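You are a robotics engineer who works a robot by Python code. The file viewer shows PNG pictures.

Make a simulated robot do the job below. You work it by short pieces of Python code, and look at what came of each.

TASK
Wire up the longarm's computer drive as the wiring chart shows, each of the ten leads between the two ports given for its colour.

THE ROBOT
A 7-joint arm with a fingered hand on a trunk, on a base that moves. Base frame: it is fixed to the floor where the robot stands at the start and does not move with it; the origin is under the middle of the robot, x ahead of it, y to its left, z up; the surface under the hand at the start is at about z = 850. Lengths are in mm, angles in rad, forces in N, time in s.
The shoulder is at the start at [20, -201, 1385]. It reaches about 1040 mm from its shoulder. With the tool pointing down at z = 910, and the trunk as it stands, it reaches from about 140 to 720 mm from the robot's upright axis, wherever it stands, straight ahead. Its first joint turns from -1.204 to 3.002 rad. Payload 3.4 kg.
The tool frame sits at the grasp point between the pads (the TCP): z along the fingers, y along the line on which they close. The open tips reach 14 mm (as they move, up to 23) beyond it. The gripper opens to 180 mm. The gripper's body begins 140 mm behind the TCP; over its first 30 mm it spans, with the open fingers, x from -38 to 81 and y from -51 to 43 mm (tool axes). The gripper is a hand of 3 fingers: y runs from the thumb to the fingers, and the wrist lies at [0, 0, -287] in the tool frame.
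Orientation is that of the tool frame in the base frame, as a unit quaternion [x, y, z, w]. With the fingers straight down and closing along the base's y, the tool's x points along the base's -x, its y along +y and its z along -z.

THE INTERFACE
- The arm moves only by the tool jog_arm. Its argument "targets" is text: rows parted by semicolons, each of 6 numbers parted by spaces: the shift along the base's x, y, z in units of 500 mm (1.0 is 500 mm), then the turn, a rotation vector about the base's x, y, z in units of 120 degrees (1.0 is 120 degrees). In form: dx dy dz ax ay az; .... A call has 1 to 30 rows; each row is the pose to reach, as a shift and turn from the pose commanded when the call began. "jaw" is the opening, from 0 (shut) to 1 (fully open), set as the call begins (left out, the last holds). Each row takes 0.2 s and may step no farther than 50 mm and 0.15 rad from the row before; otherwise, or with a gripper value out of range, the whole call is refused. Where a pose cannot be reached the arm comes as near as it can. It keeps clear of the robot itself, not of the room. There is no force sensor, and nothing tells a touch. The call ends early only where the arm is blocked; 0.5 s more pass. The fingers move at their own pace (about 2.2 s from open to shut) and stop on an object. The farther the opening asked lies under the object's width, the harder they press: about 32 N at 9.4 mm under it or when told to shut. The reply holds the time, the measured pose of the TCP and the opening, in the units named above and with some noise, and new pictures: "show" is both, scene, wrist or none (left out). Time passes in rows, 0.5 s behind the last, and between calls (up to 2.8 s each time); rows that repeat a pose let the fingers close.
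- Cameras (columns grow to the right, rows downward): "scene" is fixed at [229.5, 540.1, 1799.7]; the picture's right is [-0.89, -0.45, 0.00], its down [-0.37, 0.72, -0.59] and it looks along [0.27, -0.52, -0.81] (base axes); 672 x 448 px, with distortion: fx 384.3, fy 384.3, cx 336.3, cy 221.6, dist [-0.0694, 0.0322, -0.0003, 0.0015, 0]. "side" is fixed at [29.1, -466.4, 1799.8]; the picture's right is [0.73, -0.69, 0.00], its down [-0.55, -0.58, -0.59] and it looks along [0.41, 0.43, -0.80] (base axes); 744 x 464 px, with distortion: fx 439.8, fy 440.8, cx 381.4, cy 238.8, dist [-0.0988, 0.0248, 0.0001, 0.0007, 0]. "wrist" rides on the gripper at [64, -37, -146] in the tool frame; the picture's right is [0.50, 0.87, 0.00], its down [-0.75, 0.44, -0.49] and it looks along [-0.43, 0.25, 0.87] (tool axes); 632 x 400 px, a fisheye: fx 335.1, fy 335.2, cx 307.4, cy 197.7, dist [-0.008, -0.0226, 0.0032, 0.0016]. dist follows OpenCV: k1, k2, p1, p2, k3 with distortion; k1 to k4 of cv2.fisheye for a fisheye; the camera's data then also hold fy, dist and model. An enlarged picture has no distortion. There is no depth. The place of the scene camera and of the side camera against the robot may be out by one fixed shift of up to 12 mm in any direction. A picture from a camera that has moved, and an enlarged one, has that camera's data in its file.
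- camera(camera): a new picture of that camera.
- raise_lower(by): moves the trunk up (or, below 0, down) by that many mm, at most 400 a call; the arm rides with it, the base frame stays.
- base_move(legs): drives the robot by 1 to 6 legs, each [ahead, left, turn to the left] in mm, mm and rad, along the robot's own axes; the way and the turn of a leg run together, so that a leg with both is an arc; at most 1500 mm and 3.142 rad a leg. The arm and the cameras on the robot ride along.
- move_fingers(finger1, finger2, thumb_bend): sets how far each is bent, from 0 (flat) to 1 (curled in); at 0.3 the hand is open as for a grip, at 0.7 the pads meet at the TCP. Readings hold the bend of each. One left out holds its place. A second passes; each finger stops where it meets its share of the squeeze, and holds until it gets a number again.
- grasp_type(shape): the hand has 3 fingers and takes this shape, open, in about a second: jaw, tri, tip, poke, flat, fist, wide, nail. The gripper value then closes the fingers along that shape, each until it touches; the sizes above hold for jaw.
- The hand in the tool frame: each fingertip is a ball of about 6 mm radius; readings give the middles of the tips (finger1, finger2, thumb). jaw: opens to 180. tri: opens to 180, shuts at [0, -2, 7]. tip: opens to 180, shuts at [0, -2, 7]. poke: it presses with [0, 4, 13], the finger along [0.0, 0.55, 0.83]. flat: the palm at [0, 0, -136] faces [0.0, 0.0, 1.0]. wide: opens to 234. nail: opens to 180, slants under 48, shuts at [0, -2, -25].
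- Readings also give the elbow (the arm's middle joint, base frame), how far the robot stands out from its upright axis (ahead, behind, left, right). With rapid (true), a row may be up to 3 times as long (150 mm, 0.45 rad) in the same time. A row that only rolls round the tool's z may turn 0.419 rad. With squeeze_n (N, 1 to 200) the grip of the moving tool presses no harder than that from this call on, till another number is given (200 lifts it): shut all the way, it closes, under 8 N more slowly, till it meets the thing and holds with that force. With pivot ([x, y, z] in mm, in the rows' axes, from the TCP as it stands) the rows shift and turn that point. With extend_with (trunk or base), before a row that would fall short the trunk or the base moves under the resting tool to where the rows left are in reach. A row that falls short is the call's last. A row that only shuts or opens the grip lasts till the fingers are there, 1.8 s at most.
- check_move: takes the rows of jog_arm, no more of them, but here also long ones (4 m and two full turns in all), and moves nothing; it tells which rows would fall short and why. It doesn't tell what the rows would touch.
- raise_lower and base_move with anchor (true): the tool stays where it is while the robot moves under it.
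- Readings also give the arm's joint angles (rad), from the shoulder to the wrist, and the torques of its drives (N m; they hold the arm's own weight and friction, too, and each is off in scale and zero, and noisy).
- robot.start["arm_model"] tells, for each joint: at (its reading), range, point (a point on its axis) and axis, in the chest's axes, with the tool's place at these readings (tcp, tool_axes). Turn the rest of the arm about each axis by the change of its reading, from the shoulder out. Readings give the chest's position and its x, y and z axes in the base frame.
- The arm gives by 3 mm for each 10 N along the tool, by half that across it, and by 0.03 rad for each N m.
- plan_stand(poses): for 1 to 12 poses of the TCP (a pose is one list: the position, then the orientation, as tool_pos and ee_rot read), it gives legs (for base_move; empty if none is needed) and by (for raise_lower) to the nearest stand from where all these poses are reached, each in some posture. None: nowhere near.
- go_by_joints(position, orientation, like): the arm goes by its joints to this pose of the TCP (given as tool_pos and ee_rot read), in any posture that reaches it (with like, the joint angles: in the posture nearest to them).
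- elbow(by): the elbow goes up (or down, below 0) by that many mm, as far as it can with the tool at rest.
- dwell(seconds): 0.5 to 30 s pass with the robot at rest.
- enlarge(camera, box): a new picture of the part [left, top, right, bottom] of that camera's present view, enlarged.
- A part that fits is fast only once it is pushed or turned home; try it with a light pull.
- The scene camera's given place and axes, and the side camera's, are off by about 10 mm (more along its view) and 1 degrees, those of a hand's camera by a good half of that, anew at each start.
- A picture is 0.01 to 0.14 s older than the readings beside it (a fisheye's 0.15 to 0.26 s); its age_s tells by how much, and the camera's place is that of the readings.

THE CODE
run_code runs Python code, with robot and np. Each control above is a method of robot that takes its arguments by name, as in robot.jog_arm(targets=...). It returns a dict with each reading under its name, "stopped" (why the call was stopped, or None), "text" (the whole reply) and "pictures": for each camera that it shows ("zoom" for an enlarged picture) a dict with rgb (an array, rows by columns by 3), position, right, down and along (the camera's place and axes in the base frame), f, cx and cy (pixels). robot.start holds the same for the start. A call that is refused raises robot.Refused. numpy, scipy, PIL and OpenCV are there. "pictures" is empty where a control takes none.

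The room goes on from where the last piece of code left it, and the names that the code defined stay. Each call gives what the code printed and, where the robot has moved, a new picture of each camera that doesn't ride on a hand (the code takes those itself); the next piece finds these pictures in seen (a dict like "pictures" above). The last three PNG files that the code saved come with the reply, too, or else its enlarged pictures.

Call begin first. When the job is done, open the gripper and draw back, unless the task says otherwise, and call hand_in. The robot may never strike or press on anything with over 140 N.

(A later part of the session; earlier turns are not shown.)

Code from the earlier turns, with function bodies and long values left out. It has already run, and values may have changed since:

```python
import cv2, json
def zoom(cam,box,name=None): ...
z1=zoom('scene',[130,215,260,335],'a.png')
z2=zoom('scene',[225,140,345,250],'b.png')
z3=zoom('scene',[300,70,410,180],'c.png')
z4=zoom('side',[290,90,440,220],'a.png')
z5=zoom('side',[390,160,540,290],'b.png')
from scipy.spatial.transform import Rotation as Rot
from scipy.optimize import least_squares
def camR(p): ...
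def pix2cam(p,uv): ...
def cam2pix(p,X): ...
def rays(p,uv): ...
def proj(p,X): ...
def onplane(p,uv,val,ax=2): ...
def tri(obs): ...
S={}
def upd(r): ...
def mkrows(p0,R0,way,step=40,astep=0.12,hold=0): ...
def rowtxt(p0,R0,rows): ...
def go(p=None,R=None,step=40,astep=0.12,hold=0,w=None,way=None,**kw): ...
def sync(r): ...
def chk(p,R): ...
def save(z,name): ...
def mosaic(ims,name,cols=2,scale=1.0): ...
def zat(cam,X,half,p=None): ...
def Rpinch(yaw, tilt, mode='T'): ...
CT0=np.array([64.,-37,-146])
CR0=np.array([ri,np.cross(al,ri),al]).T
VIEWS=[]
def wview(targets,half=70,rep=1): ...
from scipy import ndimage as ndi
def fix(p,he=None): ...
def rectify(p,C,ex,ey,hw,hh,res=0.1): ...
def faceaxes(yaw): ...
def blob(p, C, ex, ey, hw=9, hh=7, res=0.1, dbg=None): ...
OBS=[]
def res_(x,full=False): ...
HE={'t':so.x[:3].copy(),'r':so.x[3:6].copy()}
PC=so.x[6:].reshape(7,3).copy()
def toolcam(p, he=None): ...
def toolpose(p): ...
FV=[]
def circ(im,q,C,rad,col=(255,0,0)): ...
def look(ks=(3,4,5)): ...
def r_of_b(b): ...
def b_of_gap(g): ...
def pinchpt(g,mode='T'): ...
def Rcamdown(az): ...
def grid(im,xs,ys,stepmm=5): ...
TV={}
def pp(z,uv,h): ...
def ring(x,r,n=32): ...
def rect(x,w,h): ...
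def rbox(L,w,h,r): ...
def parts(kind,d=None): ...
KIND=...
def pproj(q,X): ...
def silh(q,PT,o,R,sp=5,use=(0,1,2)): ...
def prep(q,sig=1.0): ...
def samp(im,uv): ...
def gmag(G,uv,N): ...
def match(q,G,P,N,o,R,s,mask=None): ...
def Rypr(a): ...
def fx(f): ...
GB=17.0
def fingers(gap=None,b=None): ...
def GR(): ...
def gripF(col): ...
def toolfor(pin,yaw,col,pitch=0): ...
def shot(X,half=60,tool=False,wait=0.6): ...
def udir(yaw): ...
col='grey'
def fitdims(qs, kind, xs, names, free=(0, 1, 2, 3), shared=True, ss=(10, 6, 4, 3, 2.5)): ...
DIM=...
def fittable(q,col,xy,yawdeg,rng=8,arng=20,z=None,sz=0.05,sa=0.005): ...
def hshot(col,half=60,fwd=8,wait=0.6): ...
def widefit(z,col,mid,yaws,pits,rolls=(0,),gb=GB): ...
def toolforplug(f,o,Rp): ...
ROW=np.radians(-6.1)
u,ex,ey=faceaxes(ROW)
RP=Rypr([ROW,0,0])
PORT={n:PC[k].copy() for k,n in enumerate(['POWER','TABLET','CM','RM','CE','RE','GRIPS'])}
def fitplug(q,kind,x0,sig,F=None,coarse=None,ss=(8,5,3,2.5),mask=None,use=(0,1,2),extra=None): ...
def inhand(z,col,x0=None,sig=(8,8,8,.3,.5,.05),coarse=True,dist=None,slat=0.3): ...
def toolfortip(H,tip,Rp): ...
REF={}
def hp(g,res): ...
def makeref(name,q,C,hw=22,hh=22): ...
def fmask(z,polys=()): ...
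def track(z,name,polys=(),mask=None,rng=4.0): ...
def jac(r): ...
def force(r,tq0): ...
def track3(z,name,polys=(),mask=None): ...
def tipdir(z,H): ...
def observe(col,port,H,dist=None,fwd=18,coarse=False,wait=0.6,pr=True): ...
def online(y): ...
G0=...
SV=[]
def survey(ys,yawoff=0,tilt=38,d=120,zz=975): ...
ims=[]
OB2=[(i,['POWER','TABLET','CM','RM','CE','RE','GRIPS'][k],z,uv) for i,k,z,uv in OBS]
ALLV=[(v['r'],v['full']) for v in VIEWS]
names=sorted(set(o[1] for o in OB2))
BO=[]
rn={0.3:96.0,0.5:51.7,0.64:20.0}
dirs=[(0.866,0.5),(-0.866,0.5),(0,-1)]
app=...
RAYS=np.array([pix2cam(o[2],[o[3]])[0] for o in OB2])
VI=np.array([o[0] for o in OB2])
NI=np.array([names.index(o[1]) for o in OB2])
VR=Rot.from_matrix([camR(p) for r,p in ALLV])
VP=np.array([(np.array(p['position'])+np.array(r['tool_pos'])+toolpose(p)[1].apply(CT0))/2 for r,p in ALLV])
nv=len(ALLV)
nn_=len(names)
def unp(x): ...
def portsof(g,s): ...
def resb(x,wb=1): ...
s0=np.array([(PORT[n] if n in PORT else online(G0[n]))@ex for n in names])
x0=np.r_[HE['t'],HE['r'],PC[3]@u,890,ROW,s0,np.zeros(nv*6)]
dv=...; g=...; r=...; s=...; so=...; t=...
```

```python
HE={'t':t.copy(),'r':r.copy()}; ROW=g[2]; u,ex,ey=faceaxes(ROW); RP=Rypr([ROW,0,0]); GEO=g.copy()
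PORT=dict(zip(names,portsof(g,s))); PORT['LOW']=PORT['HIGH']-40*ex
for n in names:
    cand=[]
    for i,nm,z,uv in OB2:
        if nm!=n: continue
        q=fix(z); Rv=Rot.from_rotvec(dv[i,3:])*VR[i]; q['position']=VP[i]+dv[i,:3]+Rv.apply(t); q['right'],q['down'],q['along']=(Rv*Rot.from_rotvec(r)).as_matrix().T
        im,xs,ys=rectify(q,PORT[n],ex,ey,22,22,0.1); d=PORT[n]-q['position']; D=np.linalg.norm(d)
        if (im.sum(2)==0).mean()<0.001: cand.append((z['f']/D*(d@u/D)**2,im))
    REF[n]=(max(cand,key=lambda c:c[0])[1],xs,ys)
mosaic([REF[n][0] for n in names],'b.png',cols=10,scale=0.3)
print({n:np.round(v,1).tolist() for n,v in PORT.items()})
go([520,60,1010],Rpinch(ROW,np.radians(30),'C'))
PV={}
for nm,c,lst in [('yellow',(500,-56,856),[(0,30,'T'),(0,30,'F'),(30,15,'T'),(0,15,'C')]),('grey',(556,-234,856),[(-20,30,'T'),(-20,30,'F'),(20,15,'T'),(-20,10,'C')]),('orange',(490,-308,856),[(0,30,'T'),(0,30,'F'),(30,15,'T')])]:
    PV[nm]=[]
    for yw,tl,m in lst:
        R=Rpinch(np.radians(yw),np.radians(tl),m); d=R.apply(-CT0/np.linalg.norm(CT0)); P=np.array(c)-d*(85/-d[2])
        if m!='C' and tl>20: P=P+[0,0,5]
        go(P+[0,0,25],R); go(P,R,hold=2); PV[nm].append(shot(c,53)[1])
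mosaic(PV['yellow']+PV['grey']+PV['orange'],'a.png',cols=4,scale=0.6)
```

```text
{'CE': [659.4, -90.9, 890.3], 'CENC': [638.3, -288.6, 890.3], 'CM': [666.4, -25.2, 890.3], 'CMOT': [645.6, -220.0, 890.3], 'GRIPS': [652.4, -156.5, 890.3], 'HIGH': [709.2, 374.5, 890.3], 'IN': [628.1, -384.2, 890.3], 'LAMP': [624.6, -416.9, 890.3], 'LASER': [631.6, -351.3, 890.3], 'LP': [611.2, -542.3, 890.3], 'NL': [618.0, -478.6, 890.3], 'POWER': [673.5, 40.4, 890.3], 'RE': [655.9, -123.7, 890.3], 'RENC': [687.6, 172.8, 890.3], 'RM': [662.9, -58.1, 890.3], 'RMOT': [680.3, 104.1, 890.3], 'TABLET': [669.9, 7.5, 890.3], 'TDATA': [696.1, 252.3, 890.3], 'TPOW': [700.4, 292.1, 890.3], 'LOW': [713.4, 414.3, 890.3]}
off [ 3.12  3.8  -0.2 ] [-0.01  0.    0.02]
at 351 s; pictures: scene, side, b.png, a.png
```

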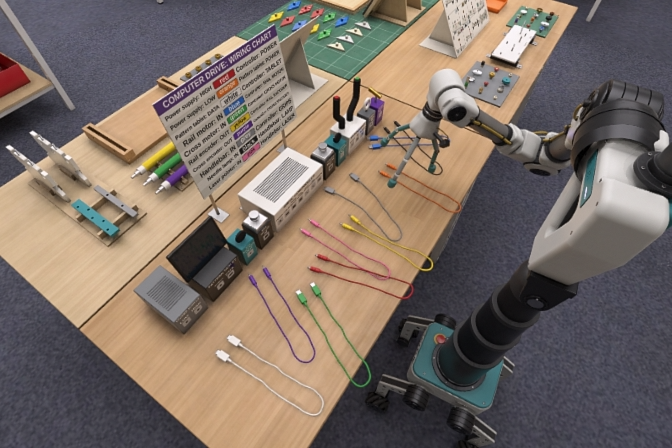

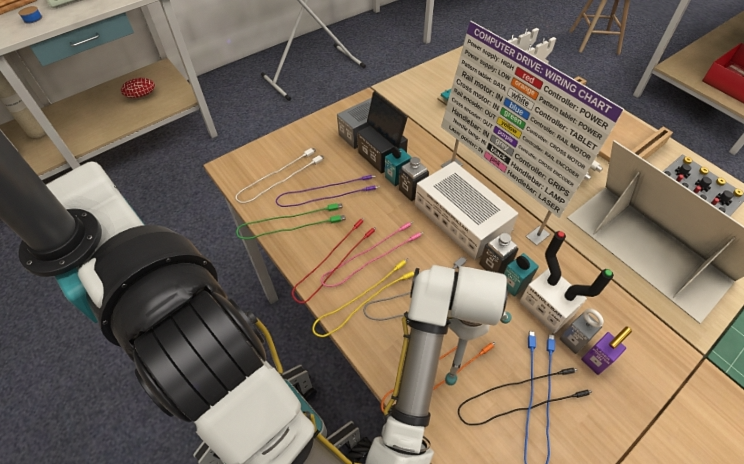

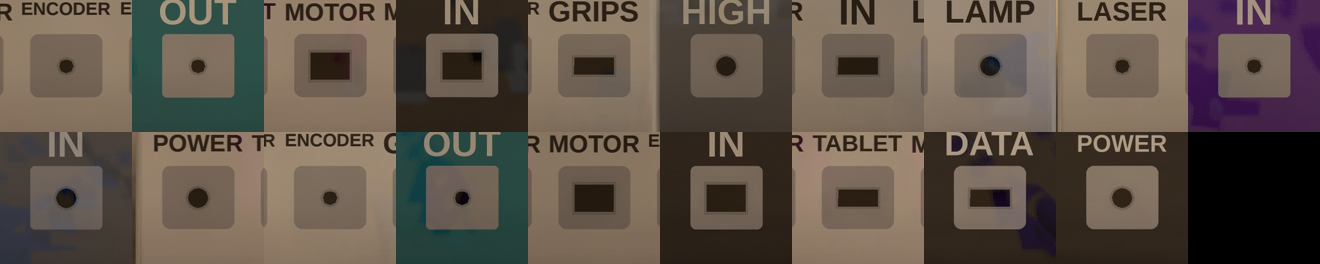

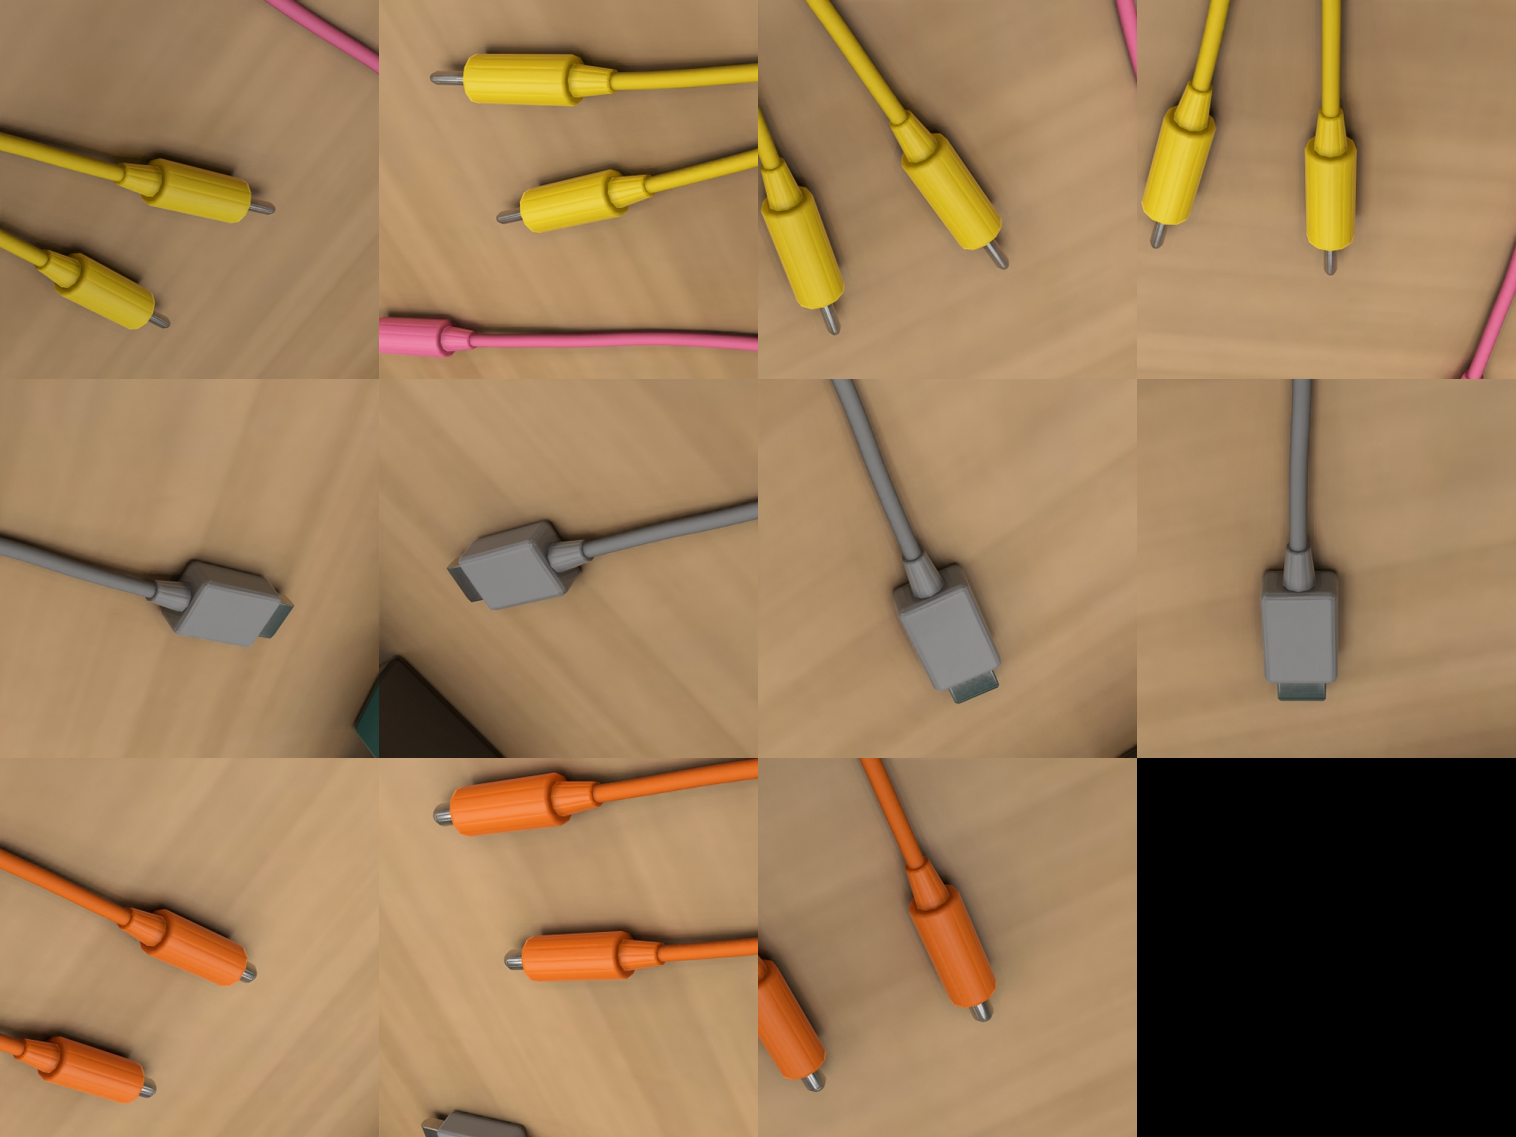

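```python
r=robot.dwell(seconds=0.5); print(r['elbow'],r['joint angles'],r['tool_pos'],S['p'])
def parts(kind,d=None):
    d=d or DIM[kind]; L=d['L']
    if kind in('jack','barrel'):
        r=d['w']/2; k=d['rr']; body=np.vstack([ring(0,r-0.1),ring(-0.1,r),ring(-L+k,r),ring(-L+0.3*k,r-0.3*k),ring(-L,r-k)])
        pin=np.vstack([ring(0,d['pw']/2),ring(d['l']-d['c'],d['pw']/2),ring(d['l'],d['pw']/2-d['cw'])])
    else:
        body=rbox(L,d['w'],d['h'],d['rr'])
        pin=np.vstack([rect(0,d['pw'],d['ph']),rect(d['l']-d['c'],d['pw'],d['ph']),rect(d['l'],d['pw']-2*d['cw'],d['ph']-2*d['cw'])])
    rel=np.vstack([ring(-L,d['r1'],16),ring(-L-d['rl'],d['r2'],16)])
    return [body,pin,rel]
com=dict(L=28.,r1=3.8,r2=2.8,rl=10.)
DIM={'jack':dict(w=12.0,h=12.0,l=13.7,pw=3.5,ph=3.5,c=1.8,cw=0.8,rr=1.2,**com),'barrel':dict(w=12.0,h=12.0,l=9.3,pw=5.5,ph=5.5,c=1.8,cw=1.2,rr=1.2,**com),
     'usba':dict(w=17.8,h=12.,l=9.3,pw=12,ph=4.6,c=1.2,cw=0.6,rr=1.5,**com),'usbb':dict(w=16,h=12,l=14,pw=11.8,ph=8,c=2,cw=1,rr=1.5,**com)}
ZT=850.5; ims=[]
for nm,xy,yw in [('yellow',(513,-56),0),('grey',(575,-238),-24),('orange',(501,-310),-9)]:
    qs=[fix(z) for z in PV[nm]]+([fix(TV[nm][1])] if nm!='grey' else [])
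    fs=[fittable(q,nm,xy,yw,rng=9,arng=12) for q in qs]
    for f in fs: print(fx(f))
    dd,X,im=fitdims(qs,KIND[nm],[f['x'] for f in fs],['L','w','l','rr','r1','r2','rl']+(['h'] if nm=='grey' else []),free=(0,1,3),ss=(4,3,2.5))
    print({k:round(float(v),2) for k,v in dd.items()}); print(np.array(X)[:,:2].T)
    for q,x,i in list(zip(qs,X,im))[:3]:
        c=proj(q,x[:3]-12*udir(x[3]))[0].astype(int); ims.append(i[max(0,c[1]-150):c[1]+150,max(0,c[0]-160):c[0]+160])
mosaic(ims,'a.png',cols=3,scale=1.5)
```

```text
[59.3, -423.0, 1046.7] [0.017, 0.613, -0.093, 2.339, 0.735, -1.89, 0.019] [430.6, -296.0, 939.9] [ 428.13 -295.93  941.  ]
[513.59 -54.74 856.5 ] ypr [-0.58 -0.02 -0.01] good 0.99 rms 0.33
[514.46 -54.01 856.5 ] ypr [-0.58 -0.01  0.01] good 0.99 rms 0.34
[513.13 -55.02 856.5 ] ypr [-0.6  -0.02 -0.03] good 0.95 rms 0.51
[513.43 -55.94 856.5 ] ypr [-0.58 -0.03  0.  ] good 0.97 rms 0.39
[513.06 -55.68 856.5 ] ypr [-0.64 -0.01  0.01] good 0.82 rms 0.49
{'w': 11.91, 'h': 11.91, 'l': 13.65, 'pw': 3.5, 'ph': 3.5, 'c': 1.8, 'cw': 0.8, 'rr': 1.07, 'L': 28.03, 'r1': 3.83, 'r2': 2.81, 'rl': 10.06}
[[513.64 514.51 513.18 513.48 513.07]
 [-54.75 -54.02 -55.02 -55.94 -55.72]]
[ 579.61 -249.57  856.5 ] ypr [-20.29   0.03  -0.  ] good 0.65 rms 0.44
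[ 579.36 -249.1   856.5 ] ypr [-20.32   0.06   0.02] good 0.63 rms 0.57
[ 579.55 -249.64  856.5 ] ypr [-20.56   0.08  -0.05] good 0.71 rms 0.41
[ 576.74 -246.77  856.5 ] ypr [-17.6   0.    0. ] good 0.24 rms 0.43
{'w': 17.77, 'h': 11.94, 'l': 8.94, 'pw': 12.0, 'ph': 4.6, 'c': 1.2, 'cw': 0.6, 'rr': 1.7, 'L': 27.41, 'r1': 3.66, 'r2': 2.41, 'rl': 13.16}
[[ 579.86  579.73  579.84  576.85]
 [-249.75 -249.21 -249.75 -247.47]]
[ 502.75 -309.35  856.5 ] ypr [-9.17 -0.01  0.  ] good 0.98 rms 0.43
[ 501.56 -308.94  856.5 ] ypr [-8.87  0.07 -0.01] good 0.97 rms 0.49
[ 501.97 -309.03  856.5 ] ypr [-9.14  0.06  0.02] good 0.93 rms 0.51
[ 501.6  -309.48  856.5 ] ypr [-9.2  -0.02 -0.  ] good 0.76 rms 0.61
{'w': 11.83, 'h': 11.83, 'l': 9.2, 'pw': 5.5, 'ph': 5.5, 'c': 1.8, 'cw': 1.2, 'rr': 0.92, 'L': 27.86, 'r1': 3.77, 'r2': 2.79, 'rl': 9.88}
[[ 502.82  501.59  502.02  501.6 ]
 [-309.39 -308.97 -309.04 -309.49]]
at 351 s; pictures: scene, side, a.png
```

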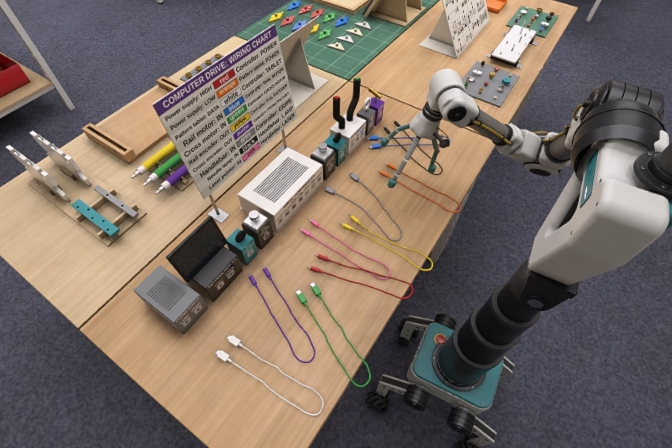

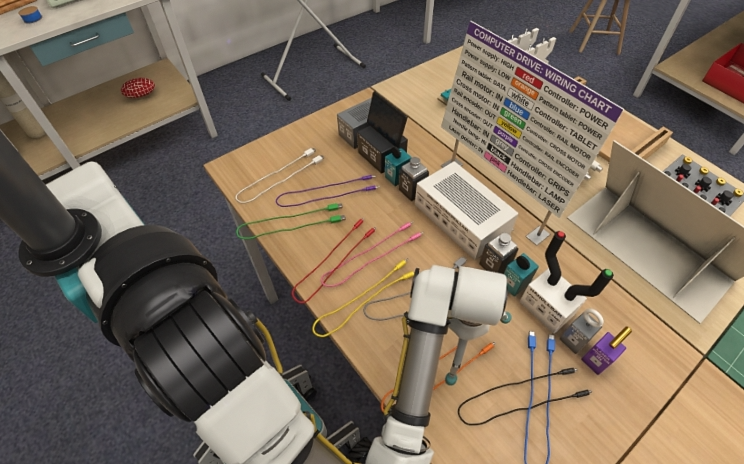

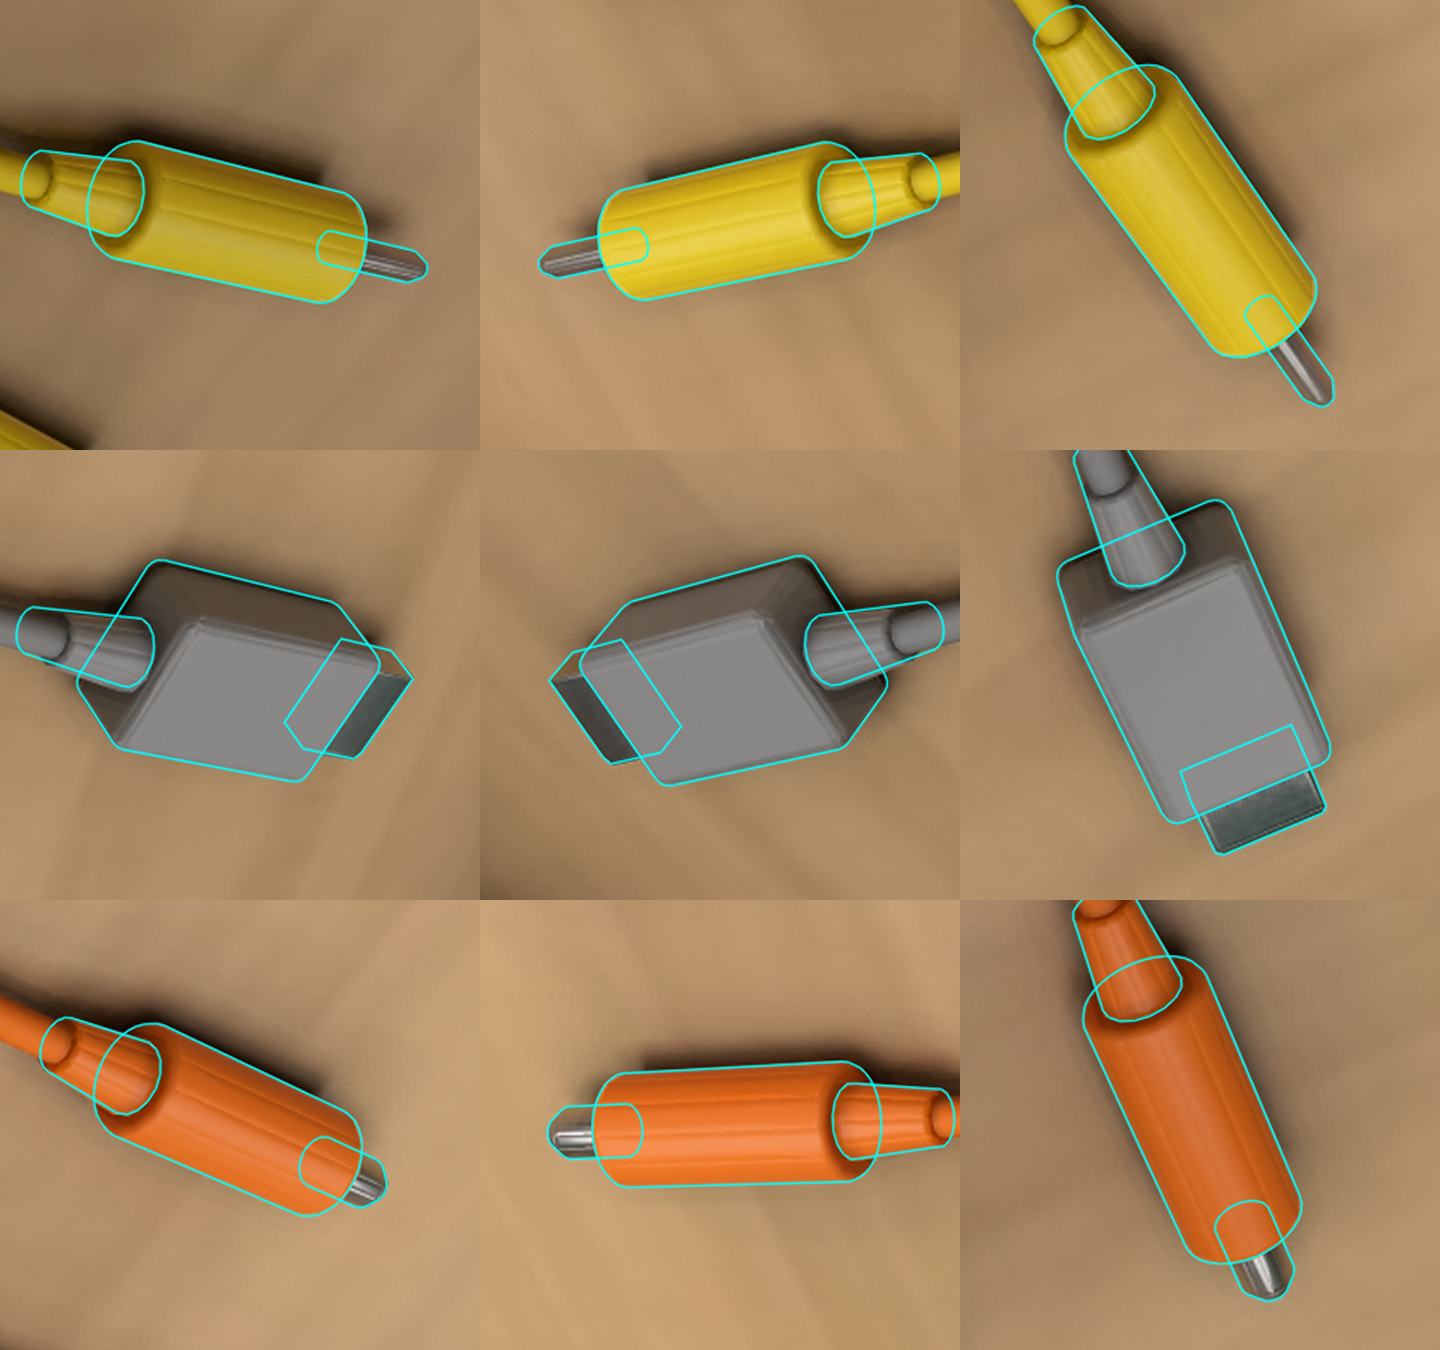

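```python
go(S['p']+[20,0,50]); r=robot.elbow(by=250); print(r['elbow'],r['joint angles'],np.array(r['tool_pos'])-S['p'])
DIM['jack'].update(w=11.9,h=11.9,l=13.65,rr=1.0); DIM['barrel'].update(w=11.9,h=11.9,l=9.25,rr=1.0)
LW=0.8
def prep(q,sig=1.0):
    lab=cv2.cvtColor(q['rgb'].astype(np.float32)/255,cv2.COLOR_RGB2Lab); lab[...,0]*=LW
    lab=cv2.GaussianBlur(lab,(0,0),sig)
    teal=(lab[...,1]<-8)&(lab[...,2]<6)&(lab[...,2]>-12)
    teal=ndi.binary_opening(teal,iterations=3)
    return lab,cv2.Sobel(lab,-1,1,0,scale=1/8),cv2.Sobel(lab,-1,0,1,scale=1/8),teal
LW=0.35
qs=[fix(z) for z in PV['grey']]+[fix(TV['grey'][1])]
fs=[fittable(q,'grey',(579.5,-249.5),-20,rng=2,arng=4) for q in qs[:4]]+[fittable(qs[4],'grey',(593,-198),-18,rng=3,arng=4)]
for f in fs: print(fx(f))
dd,X,im=fitdims(qs,'usba',[f['x'] for f in fs],['L','w','h','l','rr','pw','ph'],free=(0,1,3),ss=(3,2.5))
print({k:round(float(v),2) for k,v in dd.items()}); ims=[]
for q,x,i in list(zip(qs,X,im)):
    c=proj(q,x[:3]-12*udir(x[3]))[0].astype(int); ims.append(i[max(0,c[1]-150):c[1]+150,max(0,c[0]-160):c[0]+160])
mosaic(ims,'a.png',cols=3,scale=1.5)
```

```text
off [ 3.37  0.23 -1.3 ] [-0.01  0.01  0.02]
[126.0, -571.4, 1349.8] [1.4, 1.37, -1.756, 2.365, 1.15, -1.136, 0.531] [ 3.67  0.33 -1.6 ]
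[ 579.62 -249.53  856.5 ] ypr [-20.29   0.03  -0.01] good 0.61 rms 0.37
[ 579.32 -249.12  856.5 ] ypr [-19.99   0.03   0.02] good 0.52 rms 0.50
[ 579.51 -249.64  856.5 ] ypr [-20.61   0.05  -0.06] good 0.57 rms 0.42
[ 581.49 -251.29  856.5 ] ypr [-20.39   0.05  -0.01] good 0.76 rms 0.39
[ 592.32 -197.49  856.5 ] ypr [-19.26  -0.     0.04] good 0.49 rms 0.47
{'w': 17.71, 'h': 12.02, 'l': 9.14, 'pw': 11.92, 'ph': 4.4, 'c': 1.2, 'cw': 0.6, 'rr': 1.64, 'L': 27.36, 'r1': 3.8, 'r2': 2.8, 'rl': 10.0}
at 355 s; pictures: scene, side, a.png
```

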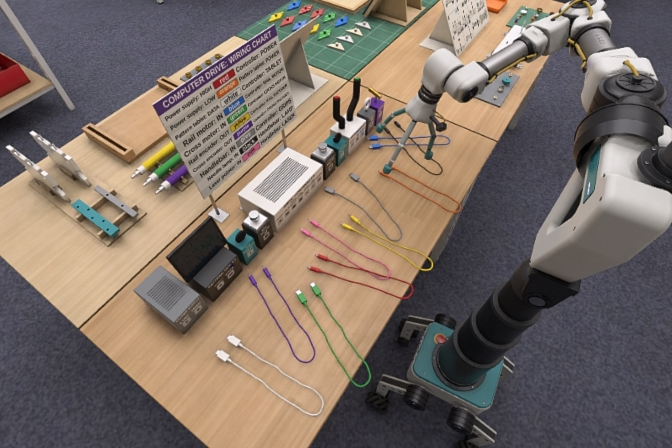

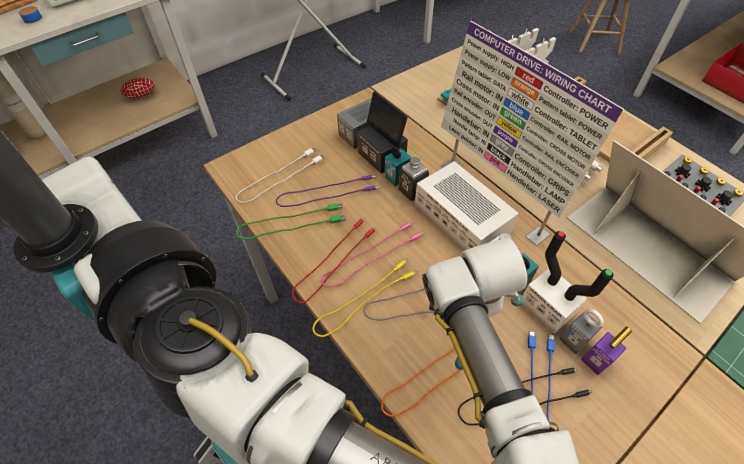

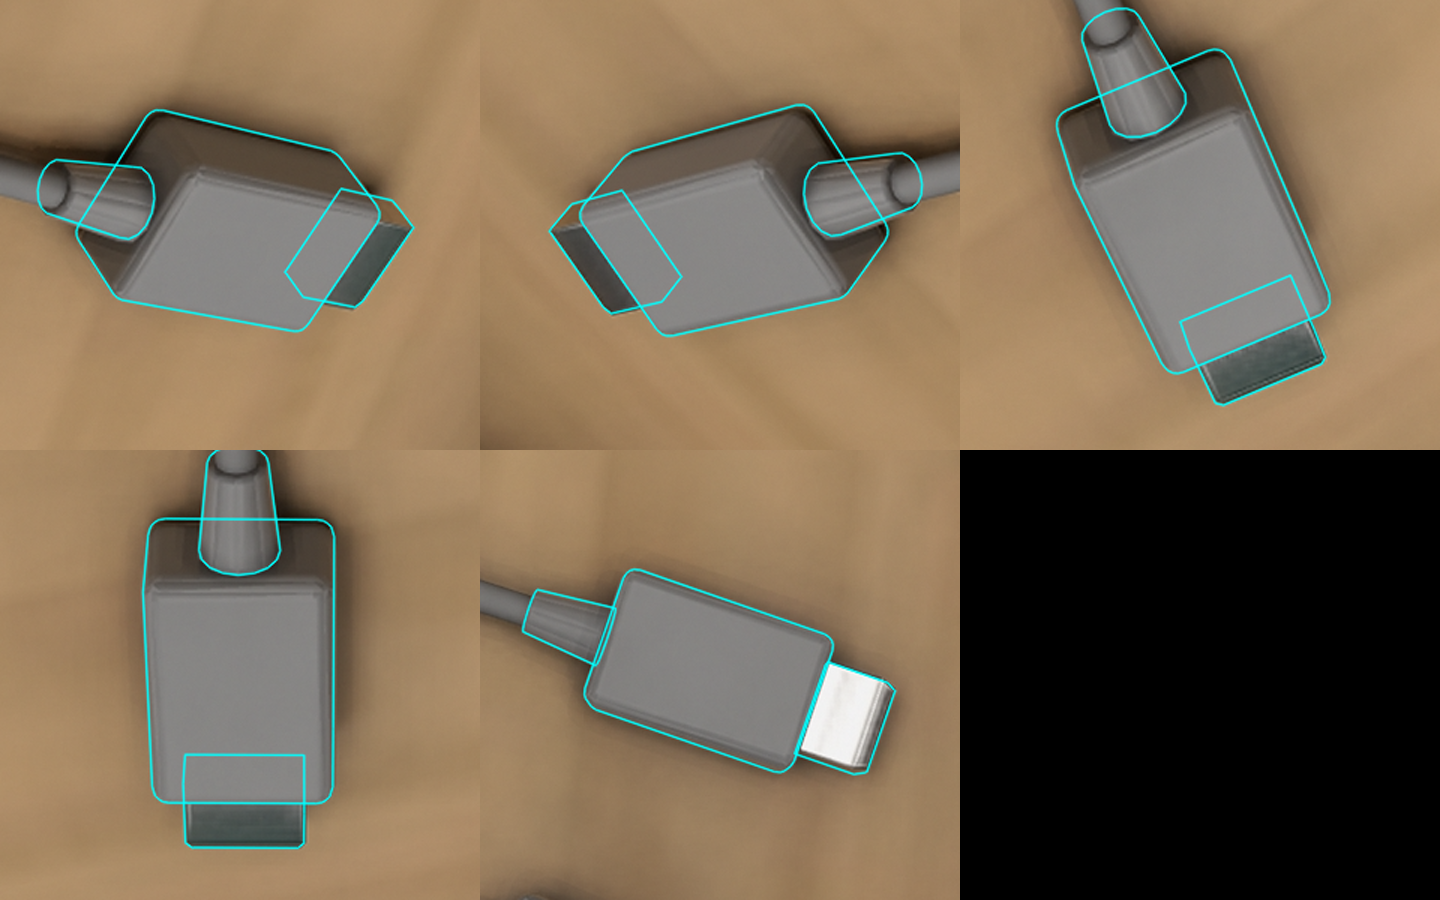

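```python
DIM['usba'].update({k:float(v) for k,v in dd.items()}); LW=0.6
fg=fittable(fix(TV['green2'][1]),'green',(511,204),-30,rng=4,arng=4); print(fx(fg))
FC={'scene':{'t':np.zeros(3),'r':np.zeros(3)},'side':{'t':np.zeros(3),'r':np.zeros(3)}}
CL={'scene':[(z1,'LOW',(306,395)),(z1,'HIGH',(350,348)),(z1,'TPOW',(434,258)),(z1,'TDATA',(473,217)),(z1,'RENC',(546,139)),(z1,'RMOT',(605,76)),(z2,'POWER',(319,329)),(z2,'CE',(427,214)),(z2,'RE',(452,187)),(z2,'CMOT',(522,110)),(z3,'CENC',(283,347)),(z3,'LASER',(324,303)),(z3,'NL',(399,222)),(z3,'LP',(436,182))],
    'side':[(z4,'LOW',(290,142)),(z4,'HIGH',(317,165)),(z4,'TPOW',(373,216)),(z4,'RENC',(460,295)),(z4,'RMOT',(514,344)),(z5,'POWER',(211,144)),(z5,'CE',(329,250)),(z5,'RE',(359,278)),(z5,'CMOT',(457,369)),(z5,'CENC',(531,436))]}
ytip=np.array([513.4,-55.3,856.5])+13.65*udir(0); otip=np.array([501.9,-309.2,856.5])+9.25*udir(np.radians(-9.1)); gtip=fg['o']+14*udir(fg['x'][3])
ex_={'scene':[(z2,ytip,(557,340)),(z3,otip,(429,412))],'side':[(z5,ytip,(167,351)),(z4,gtip,(293,409))]}
for cam in FC:
    D=[(z,PORT[n],uv) for z,n,uv in CL[cam]]+ex_[cam]
    f=lambda x:np.r_[np.concatenate([(proj(fix(z,{'t':x[:3],'r':x[3:]}),X)[0]-uv)/1.0 for z,X,uv in D]),x[:3]/10,x[3:]/0.02]
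    so=least_squares(f,np.zeros(6),x_scale=[1,1,1,.001,.001,.001]); FC[cam]={'t':so.x[:3],'r':so.x[3:]}; print(cam,so.x[:3],np.degrees(so.x[3:]),np.abs(so.fun[:-6]).max())
def topmap(name='a.png',xr=(170,740),yr=(-640,520),res=1.0,cams=('scene','side'),hi=True,zpl=855):
    xs=np.arange(xr[1],xr[0],-res); ys=np.arange(yr[1],yr[0],-res)
    X=np.stack(np.broadcast_arrays(xs[:,None],ys[None,:],float(zpl)),-1); out=[]
    for cam in cams:
        p=robot.camera(camera=cam)['pictures'][cam]; q=fix(p,FC[cam])
        uv=proj(q,X.reshape(-1,3)).reshape(*X.shape[:2],2).astype(np.float32); im=cv2.remap(p['rgb'],uv[...,0],uv[...,1],cv2.INTER_CUBIC)
        if hi:
            H_,W_=p['rgb'].shape[:2]; lo=np.clip(uv.reshape(-1,2).min(0),0,None); hi_=np.minimum(uv.reshape(-1,2).max(0),[W_,H_])
            bw=min(W_/2.5,max(hi_[0]-lo[0],60)); bh=bw*H_/W_
            for a in np.linspace(lo[0],max(lo[0],hi_[0]-bw),int(np.ceil((hi_[0]-lo[0])/bw*1.05))):
                for b in np.linspace(lo[1],max(lo[1],hi_[1]-bh),int(np.ceil((hi_[1]-lo[1])/bh*1.05))):
                    if not ((uv[...,0]>a)&(uv[...,0]<a+bw)&(uv[...,1]>b)&(uv[...,1]<b+bh)).any(): continue
                    z=zoom(cam,[a,b,min(W_,a+bw),min(H_,b+bh)]); u2=pproj(fix(z,FC[cam]),X).astype(np.float32); h,w=z['rgb'].shape[:2]
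                    m=(u2[...,0]>2)&(u2[...,1]>2)&(u2[...,0]<w-3)&(u2[...,1]<h-3); im[m]=cv2.remap(z['rgb'],u2[...,0],u2[...,1],cv2.INTER_LINEAR)[m]
        stp=50 if res>=0.7 else 20
        for v in range(-1000,1000,stp):
            i=int(round((xr[1]-v)/res)); j=int(round((yr[1]-v)/res))
            if 0<=i<im.shape[0]: cv2.putText(im,str(v),(2,i+4),0,0.38,(255,255,255),1)
            if 0<=j<im.shape[1]: cv2.putText(im,str(v),(j-14,11),0,0.38,(255,255,255),1)
            for v2 in range(-1000,1000,stp):
                j=int(round((yr[1]-v2)/res))
                if 0<i<im.shape[0]-1 and 0<j<im.shape[1]-1: im[i-1:i+2,j]=255; im[i,j-1:j+2]=255
        out.append(im)
    mosaic(out,name,cols=1)
topmap()
```

```text
[511.89 203.86 856.5 ] ypr [-30.48  -0.04   0.1 ] good 0.75 rms 0.43
scene [-11.25  -0.69 -13.13] [-0.42  0.39 -1.12] 2.0292142415396768
side [-4.16 -3.07 16.38] [0.19 0.82 0.12] 1.3539764082300962
at 355 s; pictures: a.png
```

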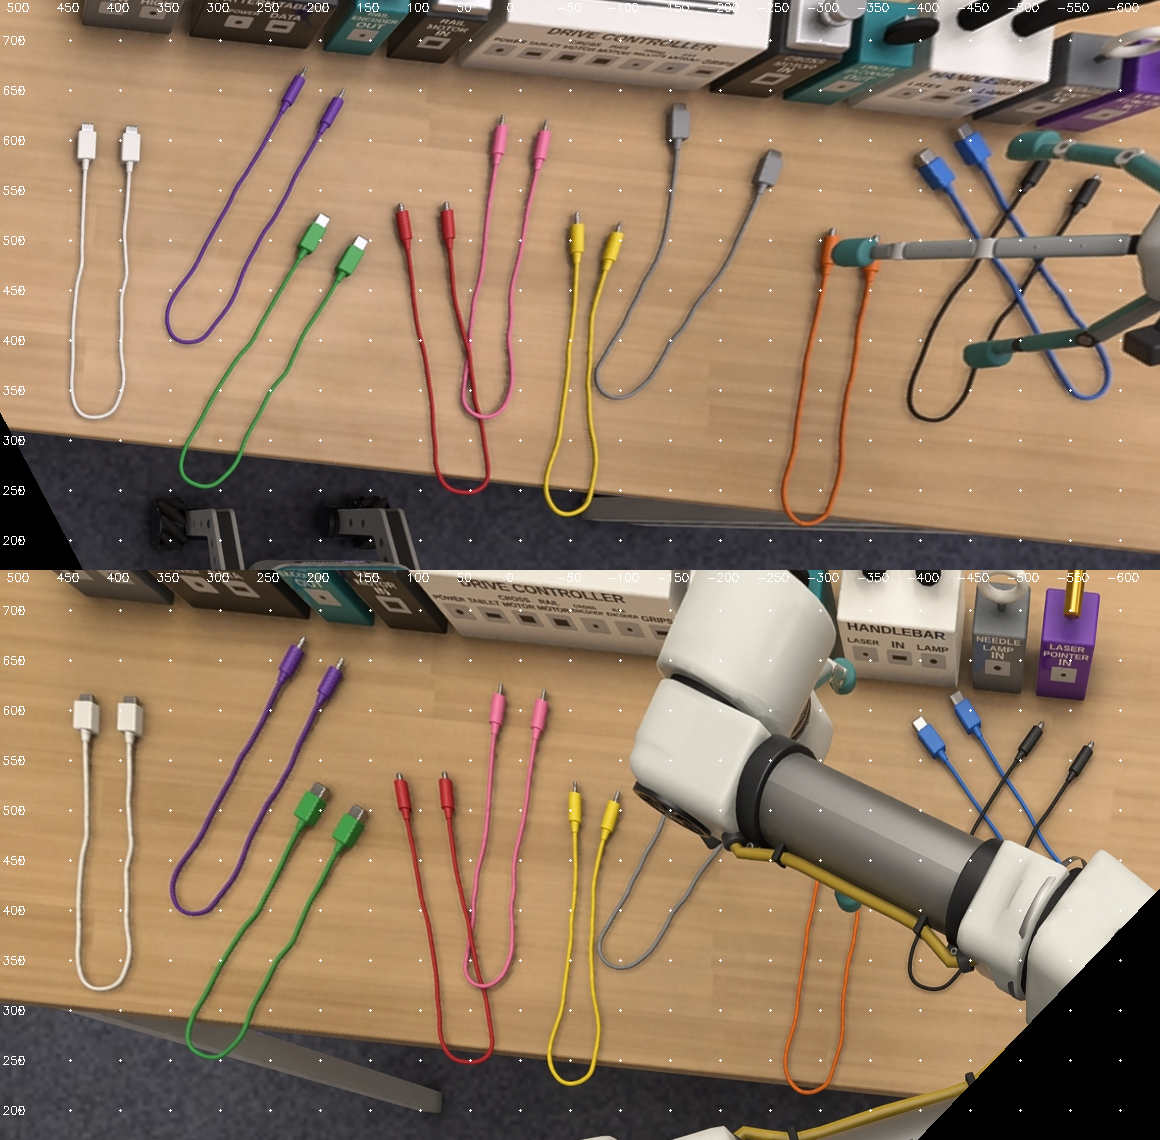

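```python
def resync(n=4,amp=3):
    P0=S['p'].copy(); dp=[];dr=[]
    for d in [(0,0,amp),(amp,0,amp),(0,amp,amp),(0,0,0),(-amp,0,amp),(0,0,0)][:n]:
        r=upd(robot.jog_arm(targets=rowtxt(S['p'],S['R'],[(P0+d,S['R'])]*2))); S['p']=P0+d
        p=robot.camera(camera='wrist')['pictures']['wrist']; tp,tR=toolpose(p)
        dp+= [np.array(r['tool_pos'])-S['p'],tp-S['p']]; dr+=[(tR*S['R'].inv()).as_rotvec(),(Rot.from_quat(r['ee_rot'])*S['R'].inv()).as_rotvec()]
    S['p']=S['p']+np.mean(dp,0); S['R']=Rot.from_rotvec(np.mean(dr,0))*S['R']; return np.mean(dp,0)
def tare(n=3):
    S['tq0']=np.mean([upd(robot.dwell(seconds=0.5))['joint torques'] for i in range(n)],0)
def feel(): return force(S['last'],S['tq0'])
def inhand(z,col,x0=None,sig=(8,8,8,.3,.5,.05),coarse=True,dist=None,zc=-0.7):
    x0=np.array([GB,0,-1,0,0,0.]) if x0 is None else np.array(x0,float); x0[5]=0
    if KIND[col] in('jack','barrel'): sig=list(sig[:5])+[0.001]
    g=np.arange(-5,5.1,1.0); D=np.array([[a,b,0] for a in g for b in g])
    co=dict(ang=[np.radians([a,b,0]) for a in (-15,-10,-5,0,5,10,15) for b in (-12,-6,0,6,12)],pos=D,piv=GB) if coarse else None
    q=toolcam(z)
    def extra(x,o,R):
        if dist is not None: return [(np.linalg.norm(o+R.apply([-GB,0,0])-q['position'])-dist)/0.1]
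        return [(x[1]-x[0]*np.tan(x[3]))/0.6,(x[2]+x[0]*np.tan(x[4])-zc)/0.6]
    f=fitplug(q,KIND[col],x0,sig,F=gripF(col),coarse=co,extra=extra)
    f['dist']=np.linalg.norm(f['o']+f['R'].apply([-GB,0,0])-q['position']); f['tip']=f['o']+f['R'].apply([DIM[KIND[col]]['l'],0,0])
    return f
def hover(col,xy,yawdeg,rng=7,arng=12,h=30,opn=10,high=110):
    yaw=np.radians(yawdeg); o=np.array([xy[0],xy[1],ZT+6])
    P,R=toolfor(o-GB*udir(yaw)+[0,0,high],yaw,col); t=chk(P,R)
    if not t.startswith('every'): print(t); raise Exception('reach')
    if S['p'][2]<P[2]-15: go(np.r_[S['p'][:2],P[2]])
    go(P,R); fingers(gap=DIM[KIND[col]]['w']+opn)
    P,R=toolfor(o-GB*udir(yaw)+[0,0,h],yaw,col); go(P,R,step=20,hold=1); d=resync()
    p,z=shot(o-10*udir(yaw)); f=fittable(fix(z),col,xy,yawdeg,rng=rng,arng=arng); print('hover',fx(f),'sync',d,'elbow',S['last']['elbow'])
    f['full']=p; return f
def grab(col,f,sq=4.3,lift=32,gb=None):
    o=f['o']; yaw=f['x'][3]; pin=o-(gb or GB)*udir(yaw); pin[2]=866
    P,R=toolfor(pin,yaw,col); go(P,R,step=8,hold=1)
    p,z=hshot(col); f0=fittable(fix(z),col,o[:2],np.degrees(yaw),rng=2,arng=4)
    if f0['good']>0.35:
        # place the plug's grip point between the fingertips, measured in the hand's own frame
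        tp,tR=toolpose(z); d=f0['o']-(gb or GB)*udir(f0['x'][3])-(tp+tR.apply(gripF(col)[0])); d[2]=0
        if np.linalg.norm(d)<5: P=P+d
    go(P+[0,0,-5],R,hold=1); tare(2)
    for k in range(8):
        go(S['p']+[0,0,-1.0],hold=1); F=feel()
        if F[2]<-0.7: break
    print('touch at',(S['p']+R.apply(gripF(col)[0]))[2].round(1),F)
    if F[2]<-1.6: go(S['p']+[0,0,0.4],hold=1)
    r=fingers(gap=DIM[KIND[col]]['w']-sq); robot.dwell(seconds=0.5)
    go(S['p']+[0,0,6],step=2); r=go(S['p']+[0,0,lift-6],step=6,hold=2)
    p,z=hshot(col); H=inhand(z,col,[gb or GB,0,-1,0,0,0]); print('held',fx(H),'dist %.1f'%H['dist'],r['fingertips'][:2]); H['full']=p; H['pre']=f0['im']
    return H
robot.move_fingers(thumb_bend=1.0); robot.dwell(seconds=1)
col='grey'; f=hover(col,(625,-157),0); save(f['im'],'a.png')
if f['good']>0.4:
    H=grab(col,f); mosaic([f['im'],H['im']],'a.png')
```

```text
off [ 3.73 -0.7  -0.57] [-0.01  0.01  0.02]
hover [ 625.92 -156.83  856.5 ] ypr [-1.63  0.06 -0.  ] good 0.71 rms 0.50 sync [ 2.78  0.38 -0.89] elbow [280.7, -455.0, 1238.9]
touch at 855.0 [-1.19 -0.01 -1.44]
held [18.32  0.24  1.59] ypr [ -8.21 -10.62  -2.39] good 0.14 rms 0.42 dist 175.4 [[10.1, 3.8, 8.2], [-12.9, 7.6, 7.1]]
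at 378 s; pictures: scene, side, a.png
```

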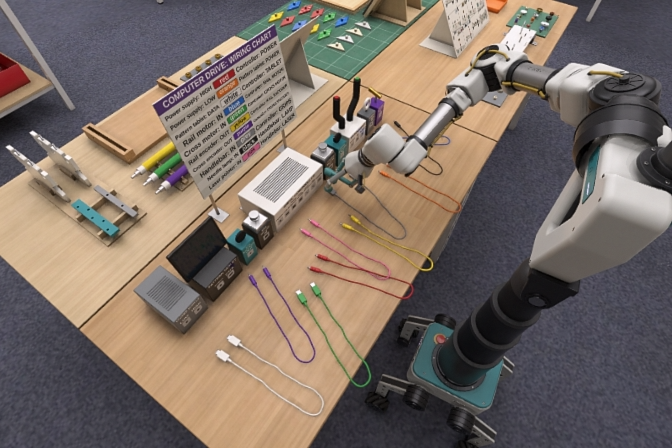

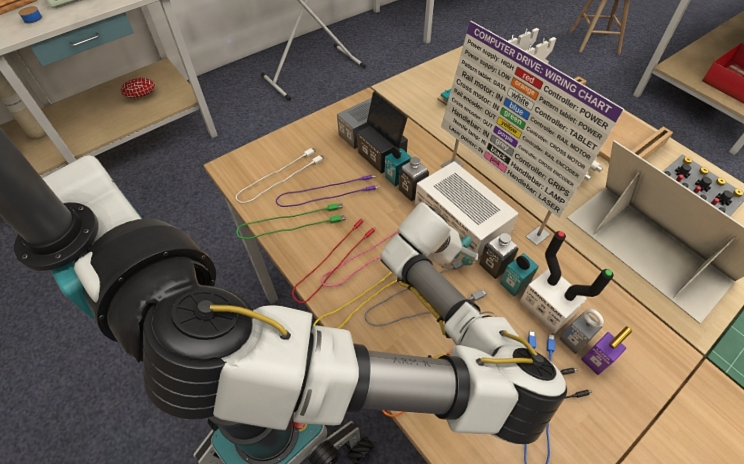

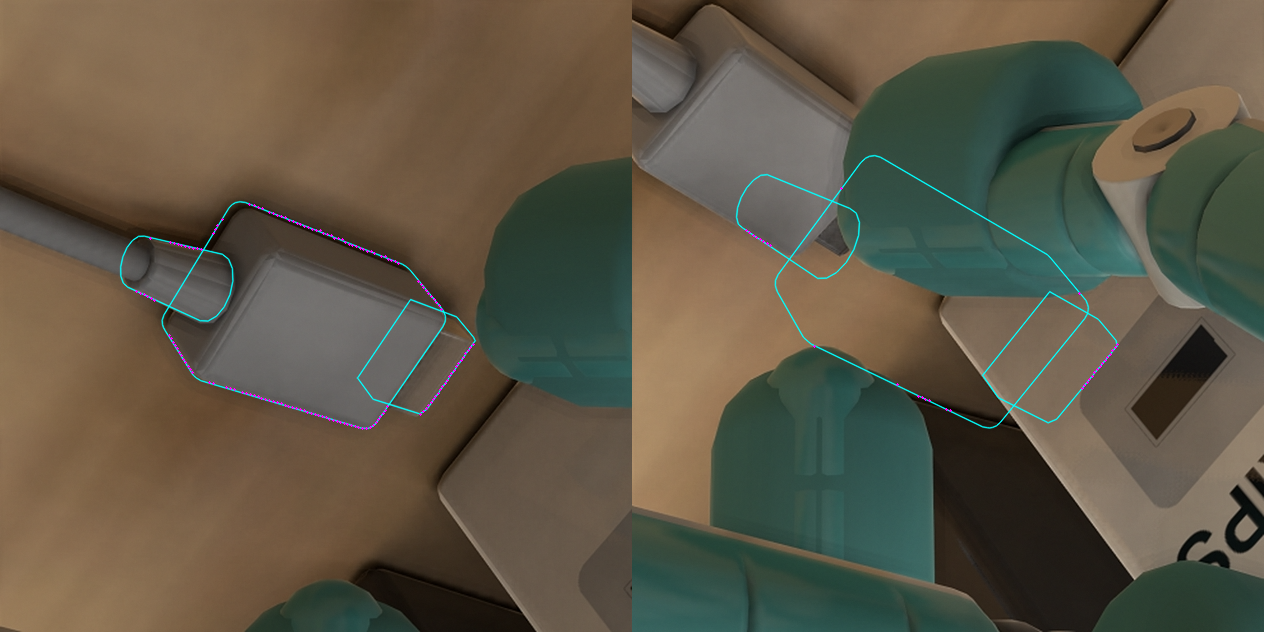

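```python
pre=H['pre']
fingers(gap=28); p,z=shot([598,-155,856]); f=fittable(fix(z),col,(612,-158),-15,rng=12,arng=20); print(fx(f))
def descend(col,f,gb=None,zt=858.3):
    o=f['o']; yaw=f['x'][3]; pin=o-(gb or GB)*udir(yaw); pin[2]=868
    P,R=toolfor(pin+[0,0,14],yaw,col); go(P,R,step=8); P=P-[0,0,14]; go(P,R,step=8,hold=1)
    p,z=hshot(col); f0=fittable(fix(z),col,o[:2],np.degrees(yaw),rng=2,arng=4)
    if f0['good']>0.35:
        tp,tR=toolpose(z); d=f0['o']-(gb or GB)*udir(f0['x'][3])-(tp+tR.apply(gripF(col)[0])); d[2]=0
        if np.linalg.norm(d)<5: P=P+0.7*d
    go(P+[0,0,zt-868],R,step=5,hold=1)
ims=[pre,f['im']]
if f['good']>0.4:
    descend(col,f); tare(2)
    def snap(tag=''):
        p,z=hshot(col); h=inhand(z,col); print(tag,fx(h),'dist %.1f'%h['dist'],S['last']['fingertips'][:2],np.round(feel(),1)); ims.append(h['im']); return h
    snap('open')
    for g in (18,15,12.5):
        fingers(gap=g); H=snap(g)
mosaic(ims,'a.png',cols=3,scale=0.8)
```

```text
[ 617.84 -159.56  856.51] ypr [-16.     0.08   0.  ] good 0.65 rms 0.42
open [17.82  0.06 -2.05] ypr [-0.08  0.83  1.2 ] good 0.49 rms 0.46 dist 175.9 [[21.4, 11.8, 8.4], [-20.9, 11.8, 7.2]] [0.3 0.2 0. ]
18 [17.64  0.55 -1.87] ypr [-0.73  0.81  1.11] good 0.50 rms 0.44 dist 175.4 [[15.3, 8.7, 8.0], [-15.8, 8.7, 7.5]] [ 0.6  0.2 -0.4]
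15 [17.67  0.53 -1.94] ypr [-0.72  0.8   1.14] good 0.50 rms 0.44 dist 175.5 [[15.3, 8.7, 8.0], [-15.8, 8.7, 7.5]] [0. 0. 0.]
12.5 [16.93  0.05 -1.91] ypr [-6.    0.73 -1.08] good 0.45 rms 0.37 dist 174.6 [[14.9, 8.7, 8.4], [-11.6, 6.9, 7.2]] [ 0.5 -0.  -0.8]
at 389 s; pictures: scene, side, a.png
```

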